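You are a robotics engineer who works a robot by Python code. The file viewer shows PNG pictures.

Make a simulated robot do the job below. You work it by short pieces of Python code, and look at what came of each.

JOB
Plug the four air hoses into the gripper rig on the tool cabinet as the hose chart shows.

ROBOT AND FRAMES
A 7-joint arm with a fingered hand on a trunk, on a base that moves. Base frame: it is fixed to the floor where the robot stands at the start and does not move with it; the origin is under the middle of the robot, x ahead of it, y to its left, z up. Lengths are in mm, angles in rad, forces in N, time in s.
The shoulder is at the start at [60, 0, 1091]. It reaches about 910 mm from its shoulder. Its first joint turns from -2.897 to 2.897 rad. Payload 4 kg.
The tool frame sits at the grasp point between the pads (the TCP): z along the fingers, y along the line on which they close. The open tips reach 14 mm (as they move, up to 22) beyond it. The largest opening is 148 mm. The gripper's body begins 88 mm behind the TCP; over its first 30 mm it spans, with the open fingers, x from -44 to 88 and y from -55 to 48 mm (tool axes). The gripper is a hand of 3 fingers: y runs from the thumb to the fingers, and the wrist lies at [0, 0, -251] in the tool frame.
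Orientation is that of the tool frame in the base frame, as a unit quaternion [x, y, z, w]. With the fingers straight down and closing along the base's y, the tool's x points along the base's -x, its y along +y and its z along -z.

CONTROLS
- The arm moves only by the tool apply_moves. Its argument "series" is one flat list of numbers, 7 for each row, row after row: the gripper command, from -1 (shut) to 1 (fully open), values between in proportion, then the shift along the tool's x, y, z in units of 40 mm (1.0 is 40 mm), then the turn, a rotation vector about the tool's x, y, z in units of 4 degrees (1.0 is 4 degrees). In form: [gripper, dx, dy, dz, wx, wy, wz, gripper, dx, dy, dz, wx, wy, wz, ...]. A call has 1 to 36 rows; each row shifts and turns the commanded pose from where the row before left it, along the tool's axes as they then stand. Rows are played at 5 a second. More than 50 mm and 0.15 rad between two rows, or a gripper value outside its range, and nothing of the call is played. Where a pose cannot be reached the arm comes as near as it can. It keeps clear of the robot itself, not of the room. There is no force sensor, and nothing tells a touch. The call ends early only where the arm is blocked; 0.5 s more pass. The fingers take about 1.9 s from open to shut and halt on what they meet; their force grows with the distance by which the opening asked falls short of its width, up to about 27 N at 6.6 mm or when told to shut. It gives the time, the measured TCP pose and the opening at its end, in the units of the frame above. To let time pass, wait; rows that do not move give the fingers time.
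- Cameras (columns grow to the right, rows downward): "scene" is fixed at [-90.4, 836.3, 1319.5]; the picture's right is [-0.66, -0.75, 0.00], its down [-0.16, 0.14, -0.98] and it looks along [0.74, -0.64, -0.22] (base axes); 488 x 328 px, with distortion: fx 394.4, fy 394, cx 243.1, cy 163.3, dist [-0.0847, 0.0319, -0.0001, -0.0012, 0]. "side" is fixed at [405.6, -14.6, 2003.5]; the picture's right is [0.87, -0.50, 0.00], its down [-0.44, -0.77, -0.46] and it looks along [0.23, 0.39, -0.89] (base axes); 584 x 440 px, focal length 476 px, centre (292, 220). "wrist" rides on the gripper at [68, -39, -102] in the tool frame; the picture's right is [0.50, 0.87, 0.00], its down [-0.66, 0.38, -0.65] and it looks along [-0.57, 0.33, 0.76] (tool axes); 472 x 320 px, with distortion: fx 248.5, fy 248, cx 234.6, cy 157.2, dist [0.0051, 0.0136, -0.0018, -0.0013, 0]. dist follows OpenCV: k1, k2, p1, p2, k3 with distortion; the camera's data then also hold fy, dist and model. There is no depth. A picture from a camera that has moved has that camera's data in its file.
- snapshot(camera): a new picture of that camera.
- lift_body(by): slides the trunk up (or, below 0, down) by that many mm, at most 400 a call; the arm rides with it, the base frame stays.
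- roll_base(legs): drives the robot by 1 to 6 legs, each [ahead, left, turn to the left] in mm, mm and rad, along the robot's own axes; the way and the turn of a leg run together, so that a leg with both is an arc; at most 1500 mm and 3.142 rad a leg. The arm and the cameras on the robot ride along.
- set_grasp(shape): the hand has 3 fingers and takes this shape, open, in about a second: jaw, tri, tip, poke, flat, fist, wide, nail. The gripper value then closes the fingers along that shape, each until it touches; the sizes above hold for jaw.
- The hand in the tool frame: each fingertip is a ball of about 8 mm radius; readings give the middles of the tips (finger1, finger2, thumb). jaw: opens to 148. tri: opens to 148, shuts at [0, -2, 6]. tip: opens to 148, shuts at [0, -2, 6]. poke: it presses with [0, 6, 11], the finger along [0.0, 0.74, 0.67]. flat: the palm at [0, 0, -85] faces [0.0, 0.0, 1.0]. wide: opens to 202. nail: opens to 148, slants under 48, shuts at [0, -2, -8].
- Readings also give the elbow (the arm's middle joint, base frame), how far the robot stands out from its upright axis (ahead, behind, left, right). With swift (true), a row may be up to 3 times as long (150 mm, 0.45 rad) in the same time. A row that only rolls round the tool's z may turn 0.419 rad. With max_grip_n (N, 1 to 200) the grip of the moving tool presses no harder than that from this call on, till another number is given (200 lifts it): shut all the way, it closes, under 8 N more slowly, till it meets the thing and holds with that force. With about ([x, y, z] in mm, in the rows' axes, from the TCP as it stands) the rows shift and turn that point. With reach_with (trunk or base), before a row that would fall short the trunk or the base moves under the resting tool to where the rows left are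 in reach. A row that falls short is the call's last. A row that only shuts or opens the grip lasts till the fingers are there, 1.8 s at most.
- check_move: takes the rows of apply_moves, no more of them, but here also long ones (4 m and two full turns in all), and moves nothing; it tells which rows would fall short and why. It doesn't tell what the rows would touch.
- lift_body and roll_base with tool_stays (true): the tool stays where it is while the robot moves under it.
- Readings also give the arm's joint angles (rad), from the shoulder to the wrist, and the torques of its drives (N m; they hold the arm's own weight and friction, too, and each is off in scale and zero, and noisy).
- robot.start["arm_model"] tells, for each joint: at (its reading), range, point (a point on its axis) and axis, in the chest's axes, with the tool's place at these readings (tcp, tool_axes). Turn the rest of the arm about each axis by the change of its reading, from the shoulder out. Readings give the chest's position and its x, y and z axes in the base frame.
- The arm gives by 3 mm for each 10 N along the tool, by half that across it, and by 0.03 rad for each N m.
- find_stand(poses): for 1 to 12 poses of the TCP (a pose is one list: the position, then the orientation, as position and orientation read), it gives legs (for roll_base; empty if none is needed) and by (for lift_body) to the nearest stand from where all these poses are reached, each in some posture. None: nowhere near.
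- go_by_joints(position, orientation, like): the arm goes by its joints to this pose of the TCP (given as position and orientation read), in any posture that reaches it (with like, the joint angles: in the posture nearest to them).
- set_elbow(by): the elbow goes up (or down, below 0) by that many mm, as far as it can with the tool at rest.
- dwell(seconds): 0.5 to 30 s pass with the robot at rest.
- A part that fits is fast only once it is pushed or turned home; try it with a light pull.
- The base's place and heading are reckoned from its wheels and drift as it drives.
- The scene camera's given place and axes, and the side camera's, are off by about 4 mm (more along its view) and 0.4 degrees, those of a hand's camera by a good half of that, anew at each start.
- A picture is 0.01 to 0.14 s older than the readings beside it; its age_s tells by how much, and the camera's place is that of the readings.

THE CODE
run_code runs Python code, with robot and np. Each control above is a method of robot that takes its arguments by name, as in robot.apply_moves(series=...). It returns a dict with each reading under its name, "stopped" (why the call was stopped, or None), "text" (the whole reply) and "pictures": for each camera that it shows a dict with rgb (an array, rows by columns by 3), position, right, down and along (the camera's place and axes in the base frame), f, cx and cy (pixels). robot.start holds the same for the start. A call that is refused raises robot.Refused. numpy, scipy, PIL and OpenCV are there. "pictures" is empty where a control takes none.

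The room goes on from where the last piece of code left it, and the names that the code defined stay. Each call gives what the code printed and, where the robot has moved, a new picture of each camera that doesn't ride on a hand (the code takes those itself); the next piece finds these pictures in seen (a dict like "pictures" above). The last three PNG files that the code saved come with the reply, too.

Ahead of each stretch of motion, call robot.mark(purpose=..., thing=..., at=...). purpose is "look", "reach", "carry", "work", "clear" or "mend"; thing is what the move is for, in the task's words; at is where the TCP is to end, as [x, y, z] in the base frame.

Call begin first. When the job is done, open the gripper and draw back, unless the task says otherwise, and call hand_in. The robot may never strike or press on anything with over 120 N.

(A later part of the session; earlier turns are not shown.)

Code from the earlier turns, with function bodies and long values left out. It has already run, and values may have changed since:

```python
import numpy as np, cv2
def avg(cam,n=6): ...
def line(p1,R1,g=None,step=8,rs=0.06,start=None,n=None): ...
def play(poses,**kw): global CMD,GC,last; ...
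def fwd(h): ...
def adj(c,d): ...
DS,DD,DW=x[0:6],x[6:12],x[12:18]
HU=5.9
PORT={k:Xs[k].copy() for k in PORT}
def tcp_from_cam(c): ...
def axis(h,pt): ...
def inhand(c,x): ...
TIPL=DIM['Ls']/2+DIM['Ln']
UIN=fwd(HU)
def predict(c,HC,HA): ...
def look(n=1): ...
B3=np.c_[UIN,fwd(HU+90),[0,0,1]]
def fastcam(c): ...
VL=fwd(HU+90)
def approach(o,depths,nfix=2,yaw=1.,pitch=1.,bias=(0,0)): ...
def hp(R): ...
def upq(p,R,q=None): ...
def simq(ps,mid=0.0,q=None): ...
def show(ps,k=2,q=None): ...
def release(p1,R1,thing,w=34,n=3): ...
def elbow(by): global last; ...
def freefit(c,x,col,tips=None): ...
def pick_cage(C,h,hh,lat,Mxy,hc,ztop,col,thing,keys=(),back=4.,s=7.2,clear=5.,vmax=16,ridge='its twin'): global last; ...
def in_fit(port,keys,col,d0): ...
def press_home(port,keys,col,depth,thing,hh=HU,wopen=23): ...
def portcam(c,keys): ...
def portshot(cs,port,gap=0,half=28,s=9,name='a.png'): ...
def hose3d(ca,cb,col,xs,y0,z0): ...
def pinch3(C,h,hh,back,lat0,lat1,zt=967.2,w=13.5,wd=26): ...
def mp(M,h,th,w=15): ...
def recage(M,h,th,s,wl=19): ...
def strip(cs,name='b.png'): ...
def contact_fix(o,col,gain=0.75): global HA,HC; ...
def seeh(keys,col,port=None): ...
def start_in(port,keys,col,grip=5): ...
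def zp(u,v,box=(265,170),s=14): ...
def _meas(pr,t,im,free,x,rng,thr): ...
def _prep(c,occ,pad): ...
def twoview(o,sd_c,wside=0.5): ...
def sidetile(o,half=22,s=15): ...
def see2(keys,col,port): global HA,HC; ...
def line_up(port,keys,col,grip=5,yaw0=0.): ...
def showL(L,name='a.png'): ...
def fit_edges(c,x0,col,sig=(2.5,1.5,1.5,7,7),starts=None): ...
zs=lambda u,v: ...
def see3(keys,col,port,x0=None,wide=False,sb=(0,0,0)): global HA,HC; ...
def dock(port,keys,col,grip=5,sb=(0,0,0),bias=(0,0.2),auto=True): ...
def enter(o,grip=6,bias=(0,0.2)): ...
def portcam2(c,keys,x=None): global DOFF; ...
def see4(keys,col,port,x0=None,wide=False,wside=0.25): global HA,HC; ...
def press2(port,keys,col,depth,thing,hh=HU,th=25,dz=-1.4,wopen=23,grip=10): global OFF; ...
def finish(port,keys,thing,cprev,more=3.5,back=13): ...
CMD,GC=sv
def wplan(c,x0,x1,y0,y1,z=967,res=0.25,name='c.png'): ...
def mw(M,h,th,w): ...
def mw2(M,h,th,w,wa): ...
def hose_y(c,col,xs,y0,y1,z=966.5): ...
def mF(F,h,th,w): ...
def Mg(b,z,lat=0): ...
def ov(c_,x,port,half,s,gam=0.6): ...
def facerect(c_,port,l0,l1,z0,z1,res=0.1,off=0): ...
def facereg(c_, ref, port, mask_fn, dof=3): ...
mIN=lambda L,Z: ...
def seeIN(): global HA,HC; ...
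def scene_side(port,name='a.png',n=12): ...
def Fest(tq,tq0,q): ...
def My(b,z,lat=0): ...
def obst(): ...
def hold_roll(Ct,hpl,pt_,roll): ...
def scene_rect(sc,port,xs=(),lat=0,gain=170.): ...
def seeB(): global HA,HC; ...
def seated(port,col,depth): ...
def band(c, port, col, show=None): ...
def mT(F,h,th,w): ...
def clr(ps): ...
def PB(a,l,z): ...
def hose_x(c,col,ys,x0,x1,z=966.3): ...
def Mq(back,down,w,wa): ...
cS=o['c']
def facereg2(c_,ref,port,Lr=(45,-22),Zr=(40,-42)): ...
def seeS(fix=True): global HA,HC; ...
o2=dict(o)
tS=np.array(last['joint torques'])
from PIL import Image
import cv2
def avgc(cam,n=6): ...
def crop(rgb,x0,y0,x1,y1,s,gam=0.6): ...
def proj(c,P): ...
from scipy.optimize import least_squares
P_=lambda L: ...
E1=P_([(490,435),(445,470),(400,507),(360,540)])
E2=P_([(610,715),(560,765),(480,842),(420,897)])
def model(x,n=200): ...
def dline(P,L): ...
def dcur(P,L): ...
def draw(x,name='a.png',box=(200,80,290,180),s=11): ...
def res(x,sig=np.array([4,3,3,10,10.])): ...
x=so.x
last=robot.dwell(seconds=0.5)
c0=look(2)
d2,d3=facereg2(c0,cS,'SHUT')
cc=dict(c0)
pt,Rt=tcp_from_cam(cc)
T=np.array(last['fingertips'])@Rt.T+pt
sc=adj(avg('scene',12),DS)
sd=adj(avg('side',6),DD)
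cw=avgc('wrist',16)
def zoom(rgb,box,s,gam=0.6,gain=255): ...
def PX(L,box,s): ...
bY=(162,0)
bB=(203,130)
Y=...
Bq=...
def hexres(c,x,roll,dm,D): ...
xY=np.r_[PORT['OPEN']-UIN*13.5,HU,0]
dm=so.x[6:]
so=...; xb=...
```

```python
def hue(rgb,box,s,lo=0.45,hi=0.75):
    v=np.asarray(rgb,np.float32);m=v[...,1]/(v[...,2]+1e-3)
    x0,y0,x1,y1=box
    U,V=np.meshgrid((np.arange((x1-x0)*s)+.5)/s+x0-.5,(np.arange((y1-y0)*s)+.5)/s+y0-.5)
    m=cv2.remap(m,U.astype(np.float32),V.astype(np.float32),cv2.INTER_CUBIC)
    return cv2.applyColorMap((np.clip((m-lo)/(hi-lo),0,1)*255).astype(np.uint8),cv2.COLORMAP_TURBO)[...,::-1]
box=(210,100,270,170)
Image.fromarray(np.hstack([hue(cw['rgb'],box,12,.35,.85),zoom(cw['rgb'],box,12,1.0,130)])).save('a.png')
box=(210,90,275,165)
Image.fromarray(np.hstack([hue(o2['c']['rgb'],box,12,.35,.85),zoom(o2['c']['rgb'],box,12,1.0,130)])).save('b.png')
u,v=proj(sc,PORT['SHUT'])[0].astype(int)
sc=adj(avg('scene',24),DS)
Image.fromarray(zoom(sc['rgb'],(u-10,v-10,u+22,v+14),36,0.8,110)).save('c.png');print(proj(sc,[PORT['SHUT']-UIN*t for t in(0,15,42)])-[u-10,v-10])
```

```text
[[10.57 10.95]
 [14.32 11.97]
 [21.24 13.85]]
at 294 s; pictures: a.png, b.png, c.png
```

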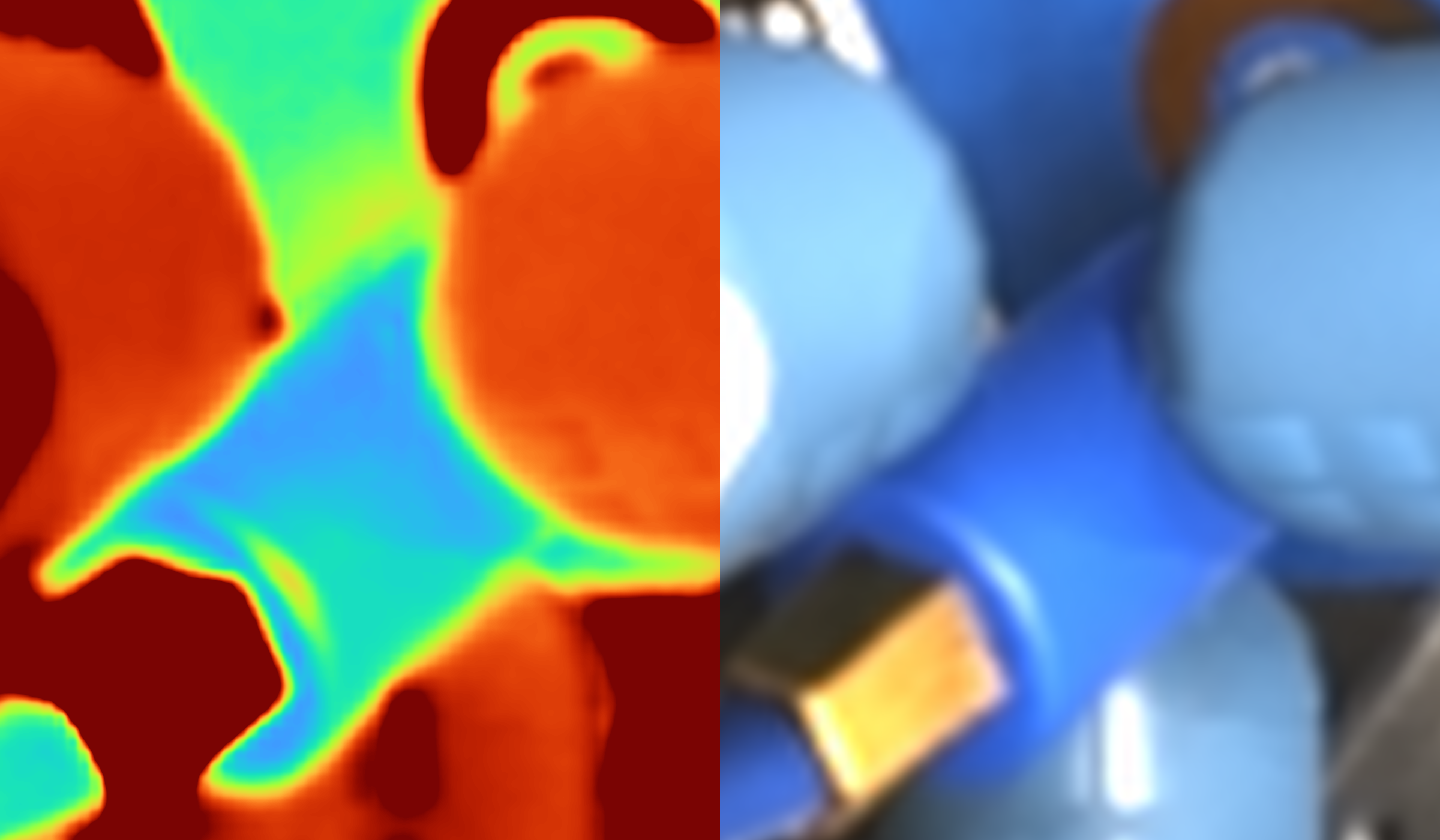

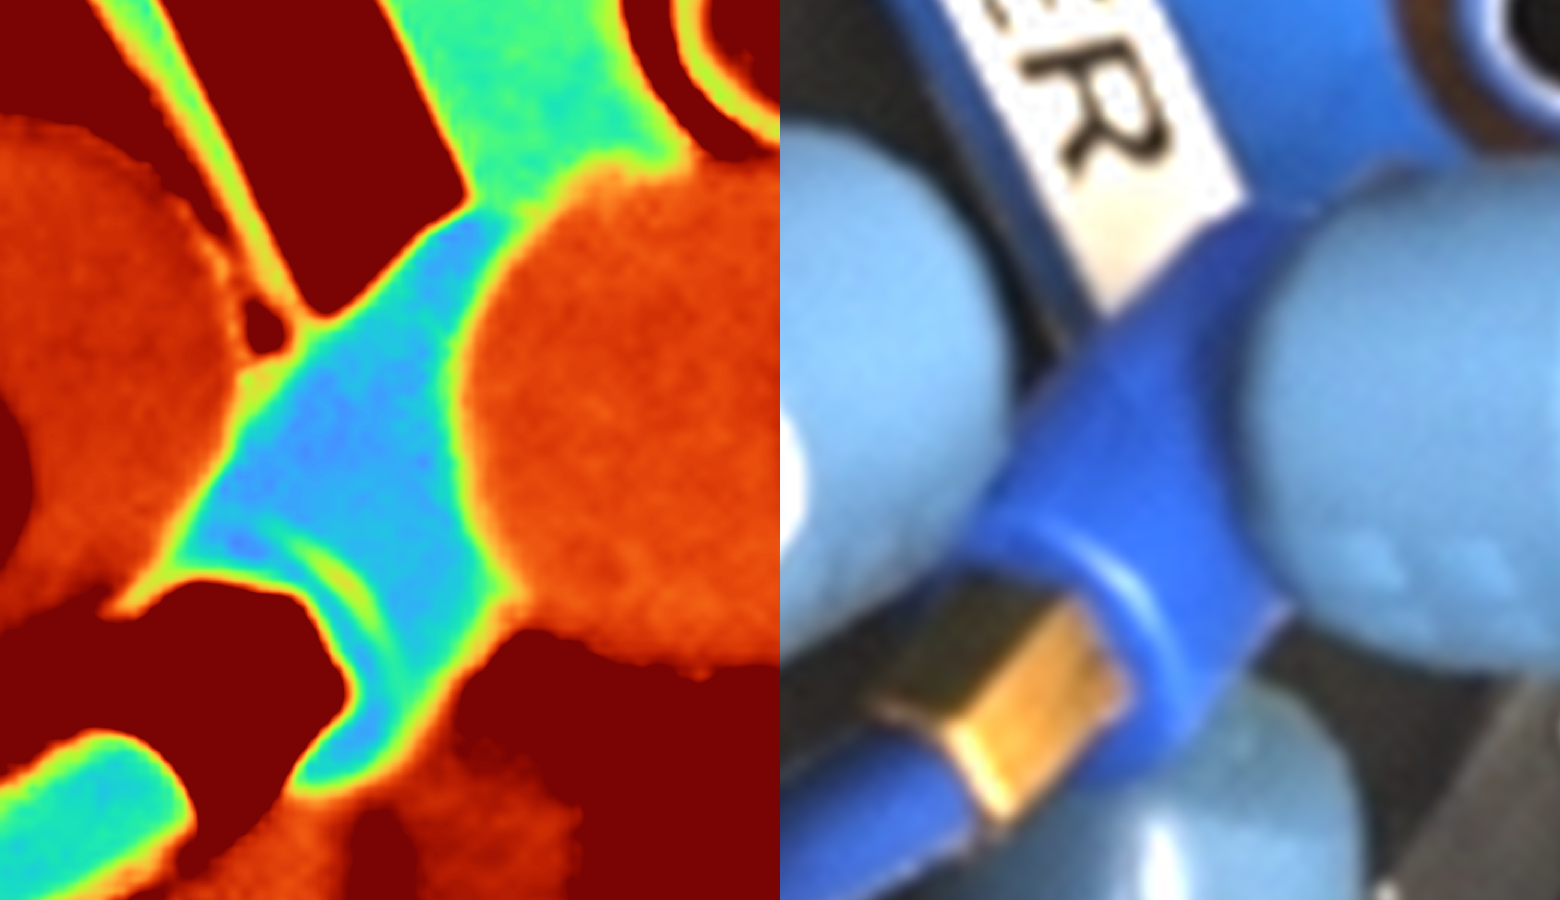

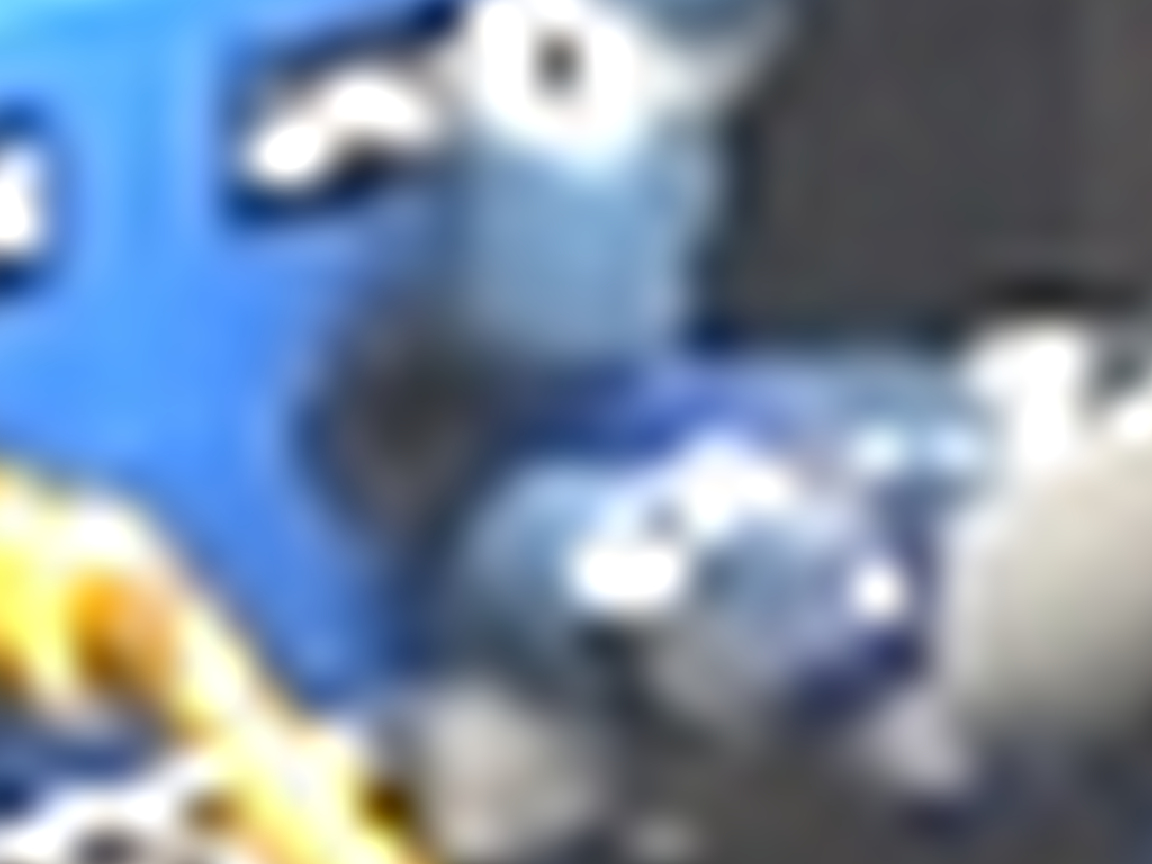

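```python
def hexres2(c,x,roll,dm,D):
    pr,tc,_=fastcam(c);Rh,Lc,Rhl,Rs=dm
    C=x[:3];a=axis(x[3],x[4]);e=tc-C;u=e-(e@a)*a;du=np.linalg.norm(u);u/=du;v=np.cross(a,u)
    k=Rs/du;S=[pr(C+np.array([-13.5,13.5])[:,None]*a+Rs*(k*u+sg*np.sqrt(1-k*k)*v)) for sg in(1,-1)]
    sg=1 if np.abs(dline(D['E1'],S[0])).mean()<np.abs(dline(D['E1'],S[1])).mean() else -1
    S=S[::sg];v=v*sg
    ph=np.radians(roll+np.array([0,-60]));V=np.cos(ph)[:,None]*u+np.sin(ph)[:,None]*v
    r=[(pr(C-13.5*a+Rh*V)-D['F'][-2:]).ravel()/.4,(pr(C-(13.5+Lc)*a+Rh*V)-D['R'][-2:]).ravel()/.4,dline(D['E1'],S[0])/.5,dline(D['E2'],S[1])/.5]
    ph=np.linspace(-2.4,2.4,2000);ring=np.cos(ph)[:,None]*u+np.sin(ph)[:,None]*v
    def sd_(P,Lq,cen):
        d=np.linalg.norm(P[:,None]-Lq[None],axis=2);i=d.argmin(1);return d.min(1)*np.sign(((P-Lq[i])*(Lq[i]-cen)).sum(1))
    r.append(sd_(D['H'],pr(C-13.3*a+Rhl*ring),pr(C-13.3*a))/.5)
    if 'FR' in D: r.append(sd_(D['FR'],pr(C+13.2*a+Rs*ring),pr(C+13.2*a))/.5)
    if 'N' in D:
        cen=C+a*(TIPL-3.6);r.append((np.linalg.norm(D['N']-pr(cen),axis=1)-3.6*c['f']/((cen-tc)@np.array(c['along'])))/.8)
    return np.concatenate(r)
so=least_squares(lambda p:np.r_[hexres2(cc,p[:5],p[5],p[6:],Y),(p[:5]-xY)/[1,1,1,1.5,1.5],(p[9]-7.5)/0.05],np.r_[xY,26,5,9,7.2,7.5]);dm=so.x[6:]
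print((so.x[:3]-xY[:3])@B3,so.x[3:],so.fun.round(1))
b2=(210-65,90);b1=(210-60,100)
O2=dict(F=PX([(1075,595),(1130,690)],b2,12),R=PX([(945,730),(1003,825)],b2,12),E1=PX([(1115,315),(1160,272),(1200,235),(1072,358)],b2,12),E2=PX([(1292,612),(1247,672),(1197,742)],b2,12),H=PX([(1040,530),(1110,570),(1160,635),(1185,710)],b2,12),FR=PX([(1240,207),(1300,208)],b2,12),N=PX([(1370,162),(1400,153)],b2,12))
N1=dict(F=Bq['F'],R=Bq['R'],E1=PX([(1140,230),(1075,275),(1010,325)],b1,12),E2=PX([(1275,535),(1220,585),(1110,690),(1055,745)],b1,12),H=Bq['H'])
def fitD(c,D,x0,tips,ex=lambda p:[],sym=1.5,nm='',port='SHUT'):
    pt,Rt=tcp_from_cam(c);T=np.array(tips)@Rt.T+pt
    def tpf(p):
        a=axis(p[3],p[4]);l=fwd(p[3]+90);return (T-p[:3])@np.c_[a,l,np.cross(a,l)]
    def f(p):
        tp=tpf(p);d=np.hypot(tp[:,1],tp[:,2]);return np.r_[hexres2(c,p[:5],p[5],dm,D),ex(p),(d[0]-d[1])/sym]
    so=least_squares(f,np.r_[x0,10]);xb=so.x[:5];a=axis(xb[3],xb[4]);tp=tpf(xb)
    cov=np.linalg.inv(so.jac.T@so.jac);g=lambda p:(p[:3]+axis(p[3],p[4])*TIPL-PORT[port])@B3;Jt=np.stack([(g(xb+1e-3*e)-g(xb))/1e-3 for e in np.eye(5)],1)
    e=g(xb);print(nm,'C',(xb[:3]-PORT[port])@B3,'ang',so.x[3:],'tip',e,'sd',np.sqrt(np.diag(Jt@cov[:5,:5]@Jt.T)).round(1),'n,s',round(e[1:]@[-.84,.54],1),round(e[1:]@[.54,.84],1),'fd',np.hypot(tp[:,1],tp[:,2]).round(1),tp[:,0].round(1),'chi',round((so.fun**2).sum(),1))
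    return xb,so
t0_=[[10.1,4,3],[-10.6,6.6,5.6],[0.3,-13.9,4.7]]
for sym in(100,1.5): x2_,so=fitD(o2['c'],O2,o2['x'],t0_,sym=sym,nm='o2')
print(so.fun.round(1))
onf=lambda p:[((p[:3]+axis(p[3],p[4])*TIPL-PORT['SHUT'])@UIN)/0.7]
fitD(cc,N1,x,last['fingertips'],sym=100,nm='now free');fitD(cc,N1,x,last['fingertips'],sym=1.5,nm='now sym');xb,so=fitD(cc,N1,x,last['fingertips'],ex=onf,nm='now sym+face');print(so.fun.round(1));draw(xb)
```

```text
[ 0.01  0.72 -0.05] [ 4.59 -1.14 26.61  4.73 10.09  6.93  7.5 ] [ 0.6 -0.1 -1.2 -1.  -0.6  0.1  1.1  0.9 -0.2 -0.3  0.   0.3  0.2 -0.2 -0.6 -0.3 -0.1  0.4  0.1 -0.3 -0.3  0.4 -0.1  0.7 -0.1 -0.9 -0.8  0.1]
o2 C [-38.94  -1.57  -1.92] ang [ 2.39 -3.67  5.96] tip [-10.55  -3.31  -3.75] sd [1.2 0.5 0.8] n,s 0.8 -4.9 fd [13.  10.2 13.4] [ -2.7  -5.  -11.2] chi 8.4
o2 C [-39.92  -0.99  -1.03] ang [ 1.95 -4.12  5.92] tip [-11.56  -2.95  -3.08] sd [0.7 0.3 0.6] n,s 0.8 -4.2 fd [12.1 11.  13.2] [ -1.8  -3.8 -10.2] chi 9.7
[-0.5 -0.7 -0.1 -0.8 -0.1  0.7  0.7  1.3 -0.1  0.2  0.6 -0.1 -0.7 -0.3  0.6 -0.8 -0.2 -0.2  0.9  0.1 -0.6  1.   0.9  0.7]
now free C [-26.39  -3.28   0.01] ang [-1.32 -1.33  8.55] tip [ 1.88 -6.86 -0.65] sd [1.4 0.6 1. ] n,s 5.4 -4.3 fd [14.1 10.4 15. ] [ 5.4  2.6 -6.2] chi 24.1
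now sym C [-27.65  -2.53   1.13] ang [-1.73 -1.9   8.42] tip [ 0.59 -6.31  0.19] sd [1.2 0.4 0.8] n,s 5.4 -3.3 fd [13.  11.4 14.9] [ 6.6  4.1 -4.9] chi 26.8
now sym+face C [-28.05  -2.39   1.31] ang [-2.05 -2.51  8.49] tip [ 0.15 -6.32  0.06] sd [0.6 0.4 0.8] n,s 5.3 -3.4 fd [12.9 11.5 14.8] [ 6.9  4.6 -4.5] chi 27.0
[-0.3  0.2 -3.1 -2.7  0.7  0.6  0.4  1.5  0.5  0.1  0.3 -0.8 -1.1 -1.  -0.7 -1.2 -0.7 -0.2  0.3  0.2  0.9]
at 294 s; pictures: a.png
```

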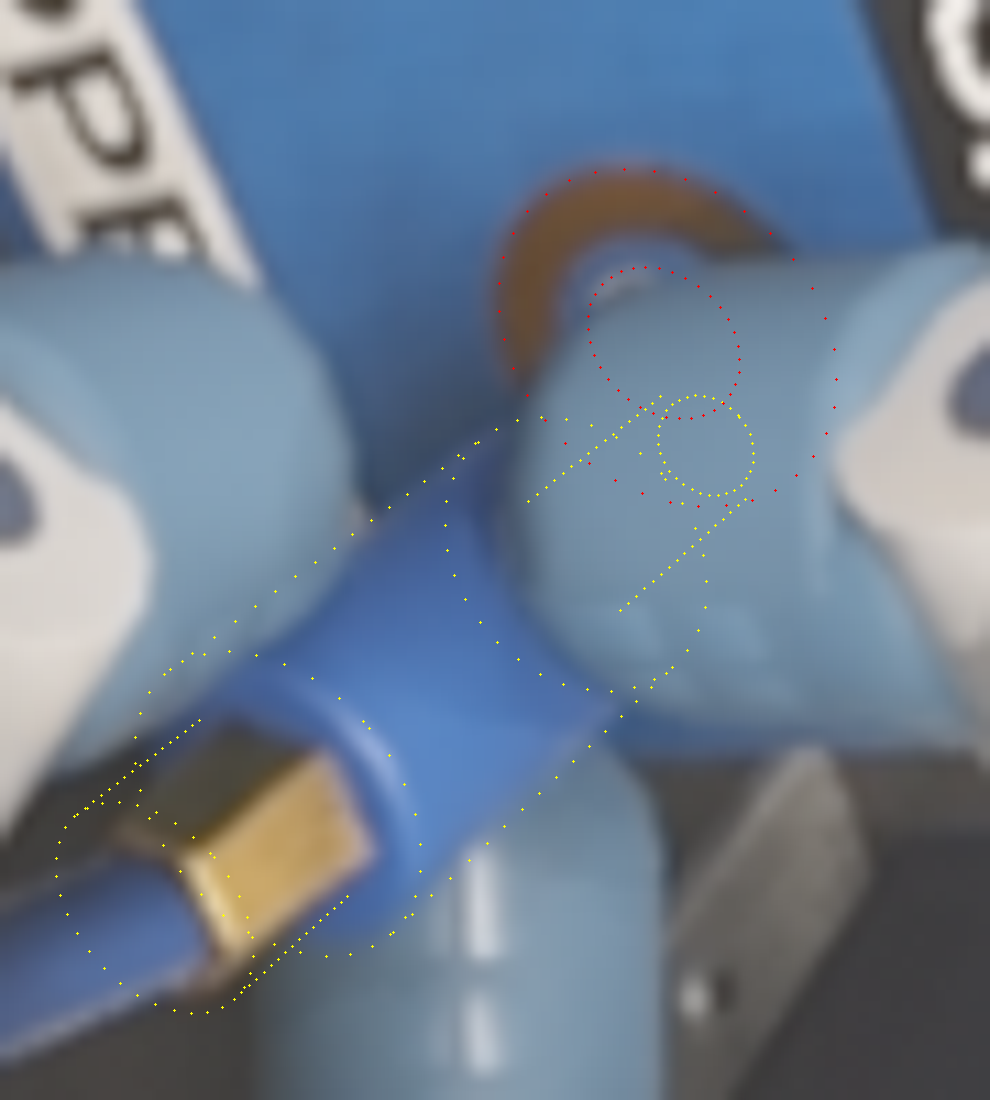

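```python
HC,HA=inhand(cc,xb);print(HC,HA)
o=dict(c=cc,x=xb,e=np.array([2.0,-5.7,-0.5]))
ps=approach(o,[-4,-4],nfix=2,yaw=0.65,pitch=0.7)
ps=[(CMD[0]-UIN*5.5,CMD[1],GC)]+ps
for p_,R_,g_ in ps: print(p_,hp(R_))
robot.mark(purpose='mend',thing='blue hose plug, re-aim at GRIPPER SHUT',at=ps[-1][0].tolist())
play(ps,max_grip_n=6)
def relook(n=12):
    global cc,cw,c0
    c0=look(2);d2,d3=facereg2(c0,cS,'SHUT');cw=avgc('wrist',n)
    cc=dict(c0);cc['position']=c0['position']+d3;cc['rgb']=cw['rgb']
    box=(210,100,270,170)
    Image.fromarray(np.hstack([hue(cw['rgb'],box,12,.35,.85),zoom(cw['rgb'],box,12,1.0,130)])).save('b.png')
cprev=cc;relook()
pr,tc,Rc=fastcam(cc);xp=predict(cc,HC,HA);print(xp,(xp[:3]+axis(xp[3],xp[4])*TIPL-PORT['SHUT'])@B3);draw(xp)
```

```text
[-2.64  1.    1.68] [0.18 0.51 0.84]
[ 718.3   173.63 1013.94] (np.float64(18.4811669680782), np.float64(28.64637640514917))
[ 717.37  175.06 1013.74] (np.float64(20.930945023208963), np.float64(27.804388783945118))
[ 717.    176.55 1013.53] (np.float64(23.366865782781584), np.float64(26.973720649470348))
t 295.0 p [ 716.   175.9 1014.1] err [-1.   -0.65  0.57] rot err deg [-0.26  0.08 -0.39] w 15.2
 tips [[10.9, 6.0, 3.9], [-12.3, 7.9, 5.1], [0.3, -13.9, 4.7]] q [-0.312, 0.958, -0.96, 1.894, -0.925, -1.299, 1.969] tq [-0.6, -15.51, -4.97, -3.1, 0.83, -0.62, 0.05]
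   face reg 0.975 9672 planar [0.  1.5 1. ] 3-dof [0.26 1.66 0.92]
[ 717.86  175.89 1012.96    3.13   -0.66] [-6.16 -0.89  0.87]
at 295 s; pictures: scene, side, b.png, a.png
```

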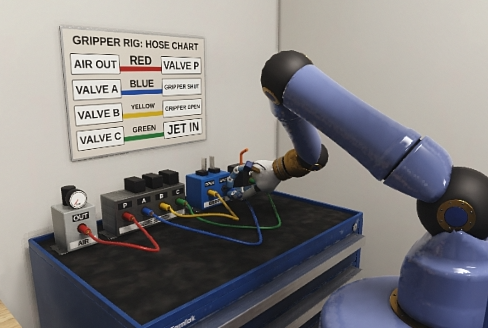

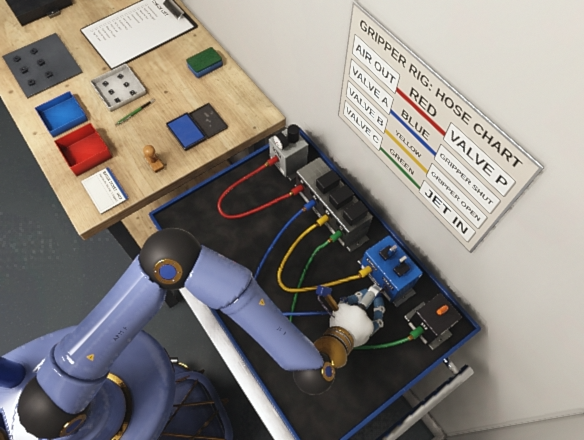

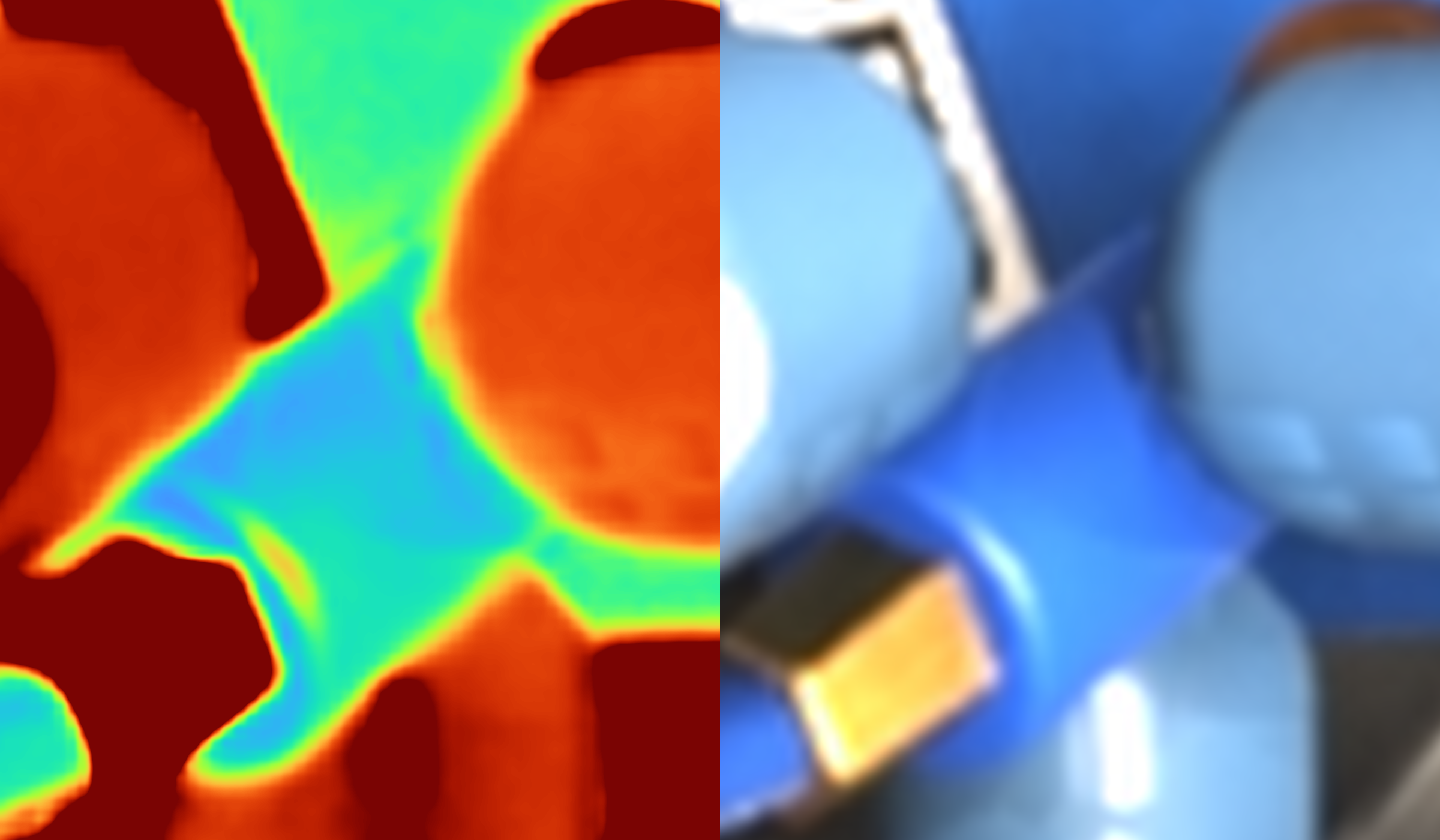

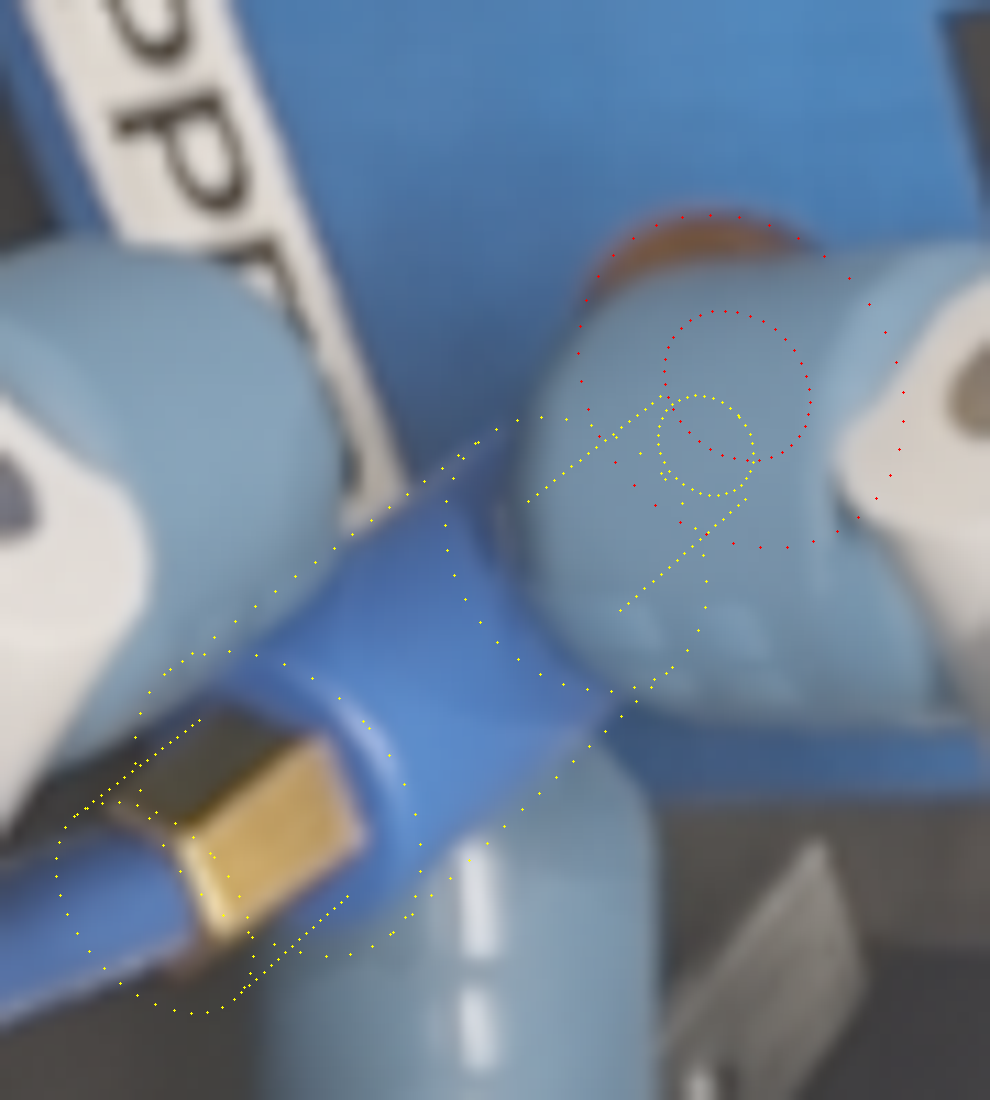

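```python
def track(cA_,cB_,poly):
    g=lambda c:cv2.GaussianBlur(np.sqrt(c['rgb'].astype(np.float32)+5),(0,0),0.6)
    A,B=g(cA_),g(cB_);m=np.zeros(A.shape[:2],np.uint8);cv2.fillPoly(m,[np.round(poly).astype(np.int32)],1);V,U=np.nonzero(m);P=np.c_[U,V].astype(float);cen=P.mean(0)
    def tf(p,Q): 
        c_,s_=np.cos(p[2])*(1+p[3]),np.sin(p[2])*(1+p[3]);return (Q-cen)@np.array([[c_,s_],[-s_,c_]])+cen+p[:2]
    from scipy.ndimage import map_coordinates as mc
    def r(p):
        q=tf(p,P);return np.concatenate([mc(B[...,k],[q[:,1],q[:,0]],order=1)*p[4]-A[V,U,k] for k in range(3)])
    best=min((least_squares(r,np.r_[dx,dy,0,0,1],x_scale=[1,1,.05,.05,.1],loss='soft_l1',f_scale=.5,diff_step=None,jac='3-point') for dx,dy in[(0.01,0.01),(-1.5,-1),(-2,1.5),(1,1),(-4,3)]),key=lambda s:s.cost)
    p=best.x;print('   track shift',p[:2].round(2),'rot',round(np.degrees(p[2]),2),'scale',round(p[3],3),'cost',round(best.cost/len(P),3));return lambda Q:tf(p,Q)
poly=PX([(860,500),(900,470),(990,500),(1060,600),(1060,700),(1000,740),(900,800),(850,815),(790,720),(800,600)],b1,12)
tf=track(cprev,cc,poly)
N2=dict(F=PX([(947,563),(998,673)],b1,12),R=PX([(795,682),(842,782)],b1,12),E1=PX([(985,347),(1040,305),(1095,265),(1145,232)],b1,12),E2=PX([(1275,535),(1220,578),(1105,675),(1045,735)],b1,12),H=PX([(905,482),(965,520),(1005,570),(1035,640)],b1,12))
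print(tf(N1['F'][-2:])-N2['F'],tf(N1['R'][-2:])-N2['R'])
fitD(cc,N2,xp,last['fingertips'],sym=100,nm='free');xb2,so=fitD(cc,N2,xp,last['fingertips'],nm='sym');print(so.fun.round(1))
N3=dict(N2);N3.update(F=tf(N1['F']),R=tf(N1['R']),H=tf(N1['H']));xb3,so=fitD(cc,N3,xp,last['fingertips'],nm='tracked')
draw(xb2)
sc=adj(avg('scene',24),DS);sd=adj(avg('side',10),DD)
Image.fromarray(scene_rect(sc,'SHUT',lat=-1,gain=120)).save('b.png');Image.fromarray(np.hstack([ov(sd,xb2,'SHUT',16,20,.55),ov(sc,xb2,'SHUT',16,20,.55)])).save('c.png')
```

```text
track shift [-0.61 -1.39] rot 2.31 scale 0.005 cost 0.073
[[ 0.04 -0.53]
 [ 0.52  0.54]] [[-0.76 -0.65]
 [-0.44  0.11]]
free C [-30.19  -1.16  -2.08] ang [3.   2.14 8.15] tip [-1.75 -2.6  -1.01] sd [1.4 0.5 1.1] n,s 1.6 -2.3 fd [16.3  8.9 15.1] [ 3.  -0.  -9.2] chi 7.1
sym C [-32.86   0.04   0.01] ang [2.19 0.87 8.29] tip [-4.43 -1.8   0.44] sd [1.1 0.4 0.9] n,s 1.8 -0.6 fd [14.  10.6 14.6] [ 5.3  2.8 -6.6] chi 18.2
[ 0.3 -0.3 -1.3 -1.2 -0.3 -0.4 -0.1  1.7  1.2  0.5  0.2  0.4 -0.5 -1.1 -1.4 -0.5 -0.6 -0.3 -0.5 -0.3  2.3]
tracked C [-33.13   0.29   0.57] ang [2.23 1.79 9.23] tip [-4.7  -1.53  1.46] sd [1.1 0.4 0.9] n,s 2.1 0.4 fd [13.3 11.1 14.5] [ 5.8  3.  -6.4] chi 29.5
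at 295 s; pictures: a.png, b.png, c.png
```

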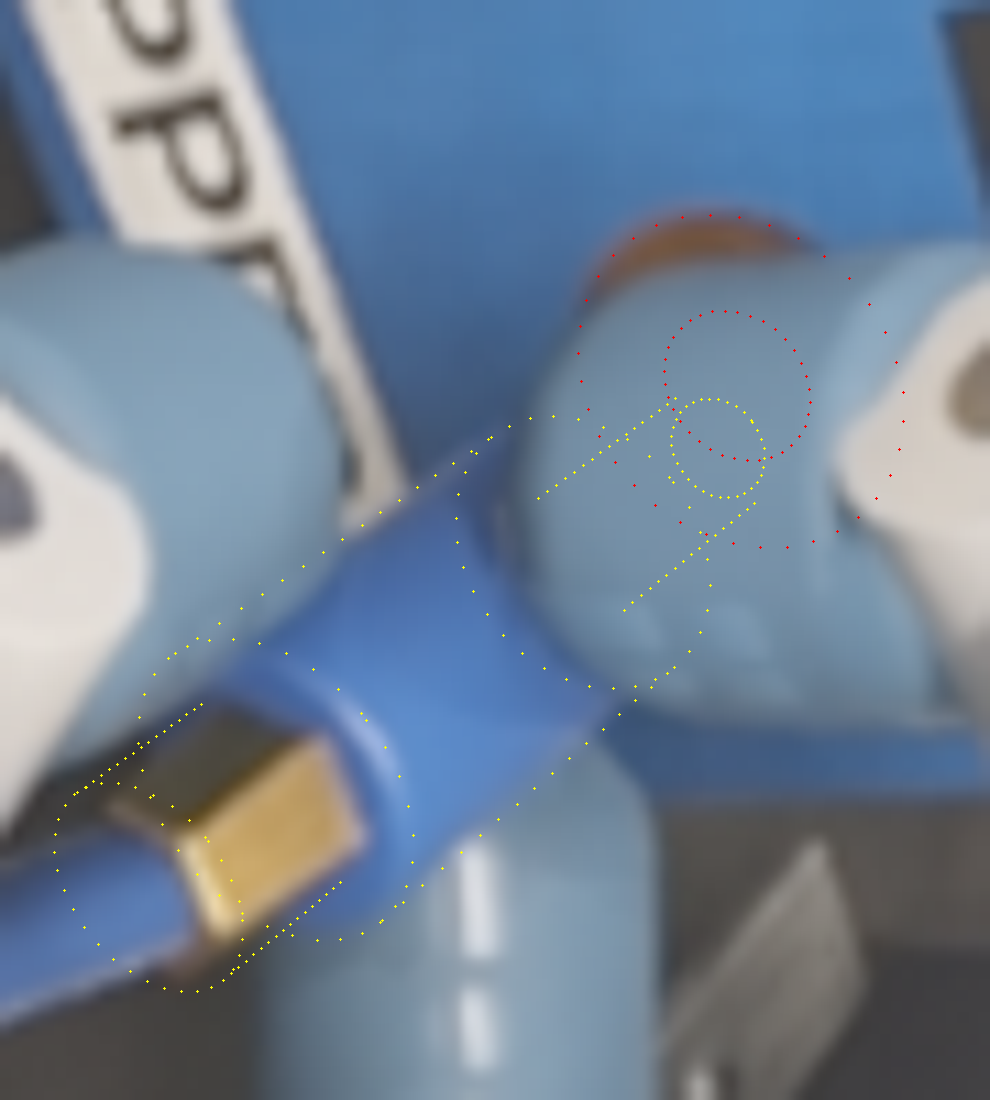

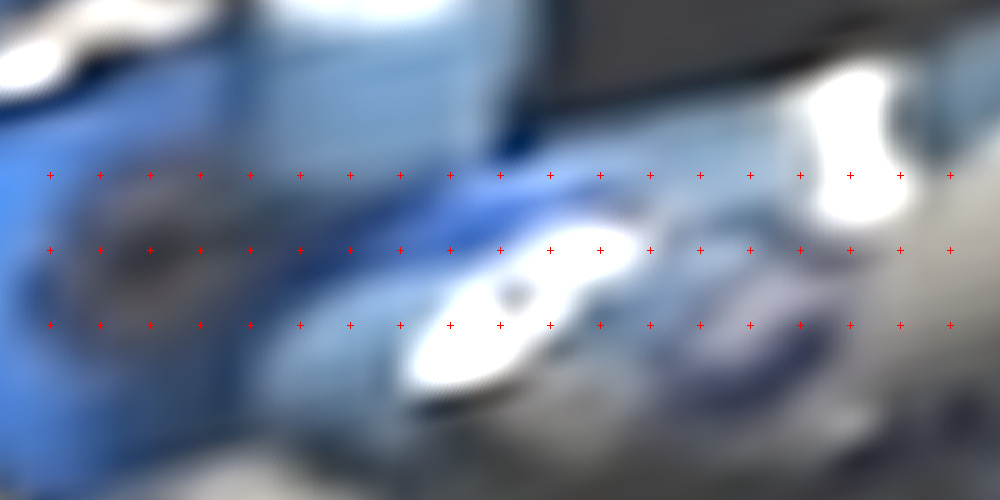

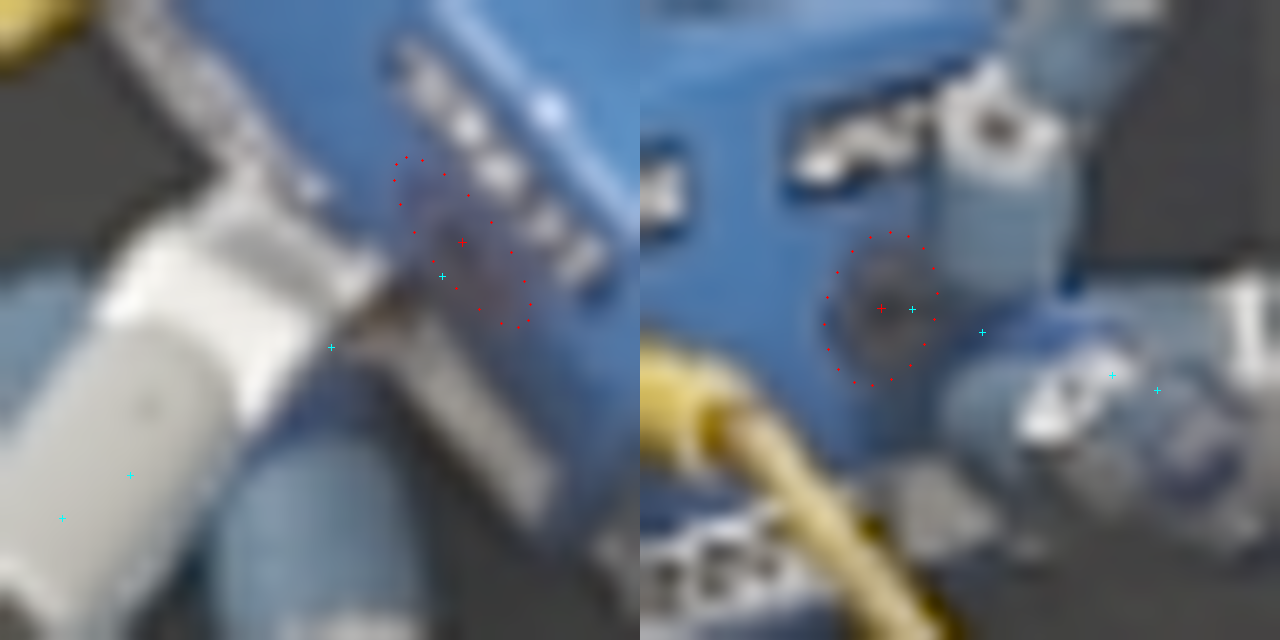

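```python
xm=(xb2+xb3)/2;HC,HA=inhand(cc,xm)
p0,R0=CMD[0].copy(),CMD[1].copy();tS=np.array(last['joint torques']);cprev=cc;Dprev=N2;tips_prev=last['fingertips']
lat=VL*1.7+np.array([0,0,-0.9])
ps=[(p0+UIN*2+lat,R0,GC),(p0+UIN*4+lat,R0,GC),(p0+UIN*6+lat,R0,GC),(p0+UIN*8+lat,R0,GC)]
robot.mark(purpose='carry',thing='blue hose plug into GRIPPER SHUT',at=ps[-1][0].tolist())
play(ps,max_grip_n=6)
print('F',Fest(last['joint torques'],tS,last['joint angles']))
relook();pr,tc,Rc=fastcam(cc);xp=predict(cc,HC,HA);print(xp,(xp[:3]+axis(xp[3],xp[4])*TIPL-PORT['SHUT'])@B3);draw(xp)
poly=tf(poly);tf=track(cprev,cc,poly)
```

```text
t 296.0 p [ 724.3  177.7 1013.6] err [-0.49 -1.36  0.97] rot err deg [-0.2   0.07 -0.48] w 15.1
 tips [[10.9, 6.0, 3.9], [-12.3, 7.9, 5.1], [0.3, -13.9, 4.7]] q [-0.309, 0.969, -0.949, 1.866, -0.923, -1.281, 1.983] tq [-0.43, -16.34, -5.01, -3.31, 0.76, -0.62, 0.04]
F (array([-0.26,  0.01,  0.34]), array([ 0.14, -0.67,  0.04, -0.2 , -0.09,  0.05, -0.01]))
   face reg 0.976 7098 planar [0.  1.5 0. ] 3-dof [-0.35  1.58  0.21]
[ 727.23  178.05 1010.58    2.27    1.31] [ 3.35 -0.13 -0.53]
   track shift [-0.48  0.03] rot 1.16 scale 0.01 cost 0.04
at 296 s; pictures: scene, side, b.png, a.png
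```

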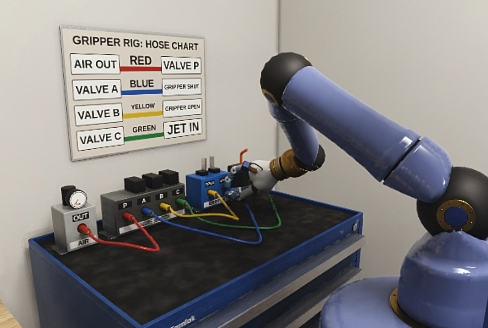

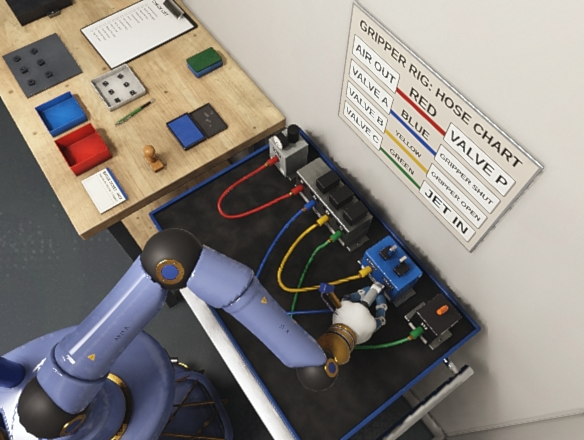

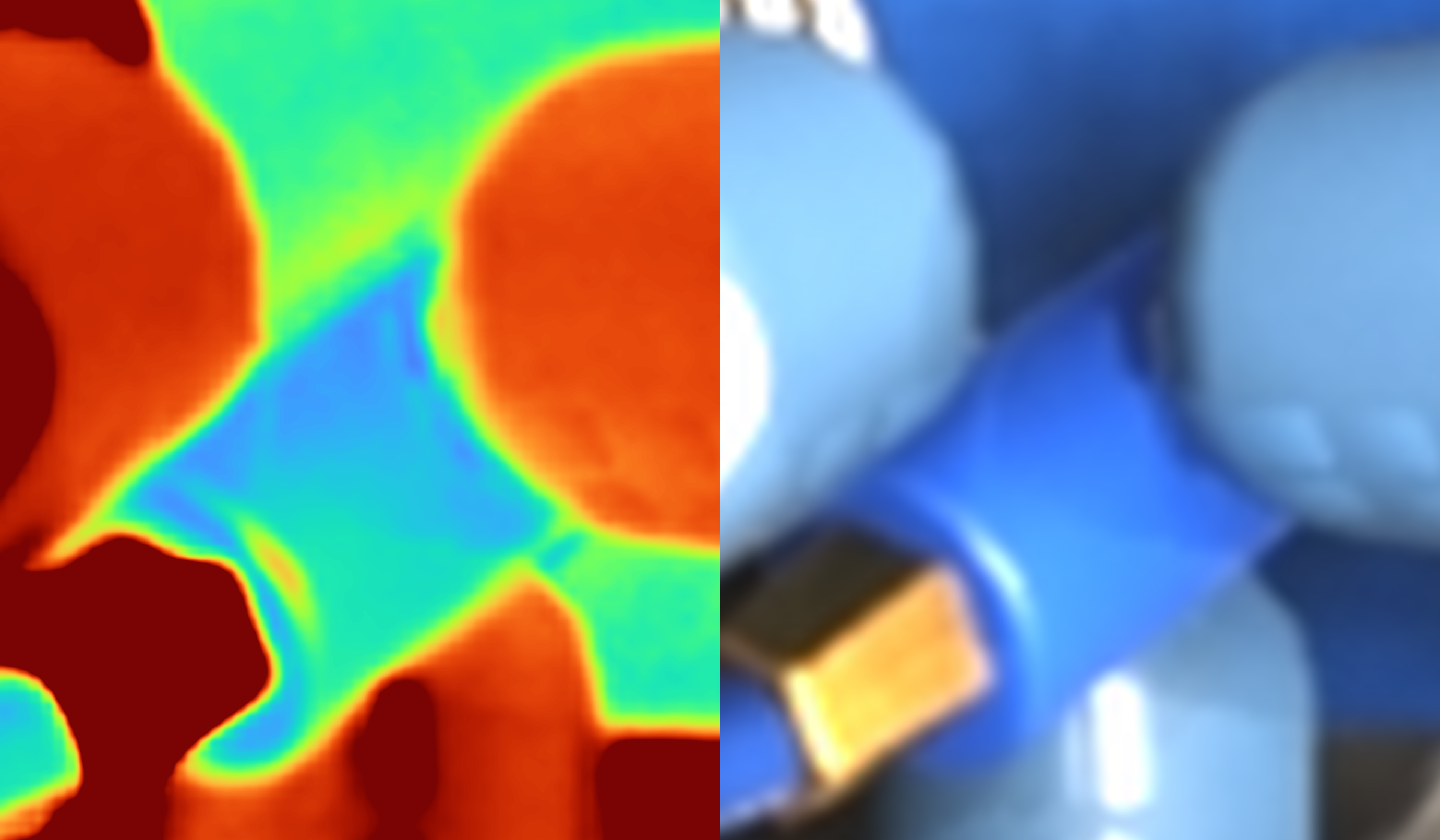

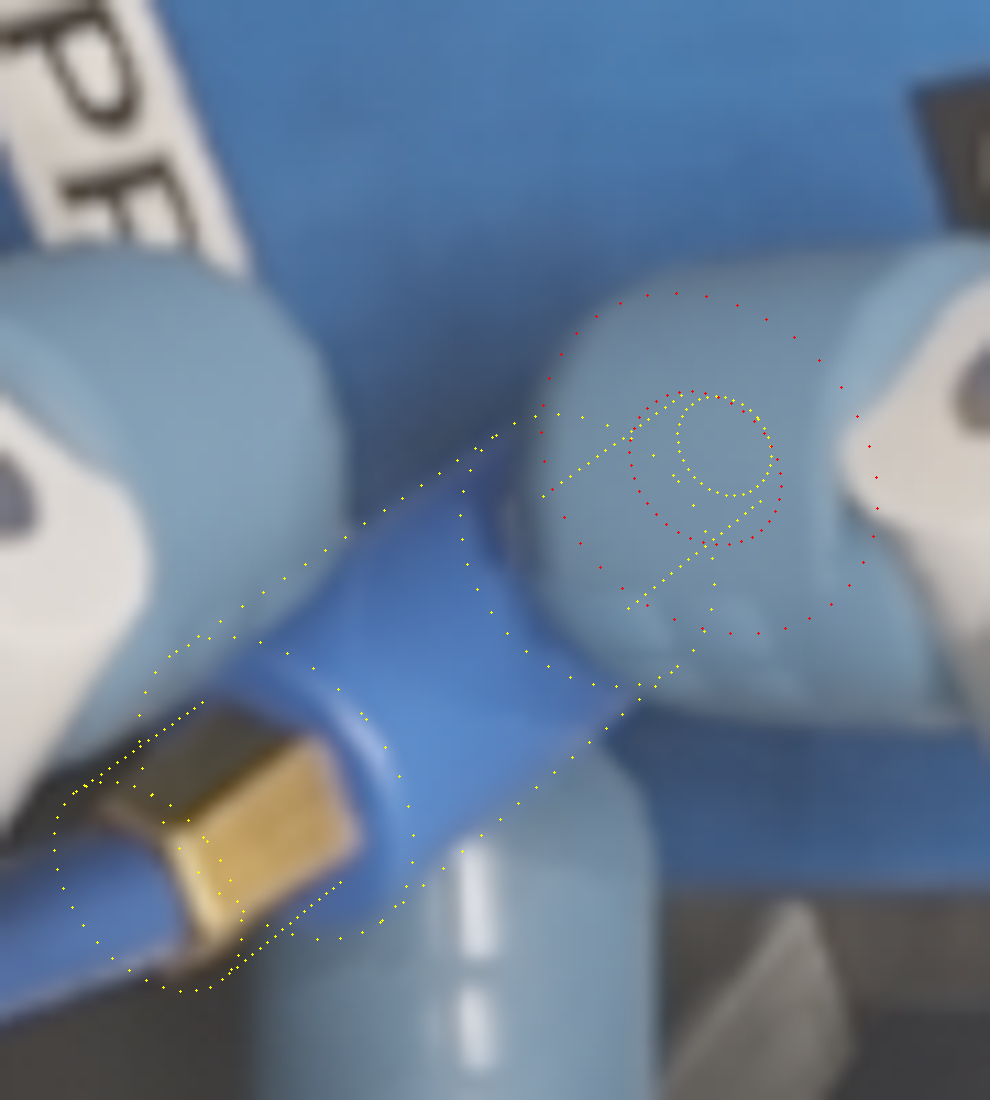

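```python
p0,R0=CMD[0].copy(),CMD[1].copy();cprev=cc;tS2=np.array(last['joint torques'])
d=UIN*8+np.array([0,0,-1.0])
robot.mark(purpose='work',thing='blue hose plug, push into GRIPPER SHUT',at=(p0+d).tolist())
play(line(p0+d,R0,n=3),max_grip_n=9)
print('F',Fest(last['joint torques'],tS2,last['joint angles']))
relook();pr,tc,Rc=fastcam(cc);xp=predict(cc,HC,HA);print(xp,(xp[:3]+axis(xp[3],xp[4])*TIPL-PORT['SHUT'])@B3);draw(xp)
poly=tf(poly);tf0=tf;tf=track(cprev,cc,poly)
pt,Rt=tcp_from_cam(cc);T=np.array(last['fingertips'])@Rt.T+pt;print(((T-PORT['SHUT'])@B3).round(1))
```

```text
t 297.0 p [ 728.1  178.5 1012.9] err [-4.64 -1.38  1.27] rot err deg [-0.16 -0.01 -0.48] w 15.1
 tips [[11.7, 4.0, 4.2], [-11.1, 6.4, 5.3], [0.3, -13.9, 4.7]] q [-0.314, 0.983, -0.962, 1.848, -0.915, -1.283, 1.998] tq [-1.15, -14.8, -3.89, -4.51, 1.06, -0.17, 0.07]
F (array([ 6.85, -0.25, -3.49]), array([ 0.14,  0.39,  0.03, -0.01,  0.03, -0.04,  0.03]))
   face reg 0.952 6298 planar [0. 2. 0.] 3-dof [-0.51  2.    0.43]
[ 731.23  178.03 1010.96    2.22    1.42] [ 7.33 -0.59 -0.1 ]
   track shift [-1.2  1. ] rot -0.43 scale 0.001 cost 0.107
[[-16.    8.7  11.3]
 [-19.   -6.7  -5.5]
 [-26.6  15.3  -5.9]]
at 297 s; pictures: scene, side, b.png, a.png
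```

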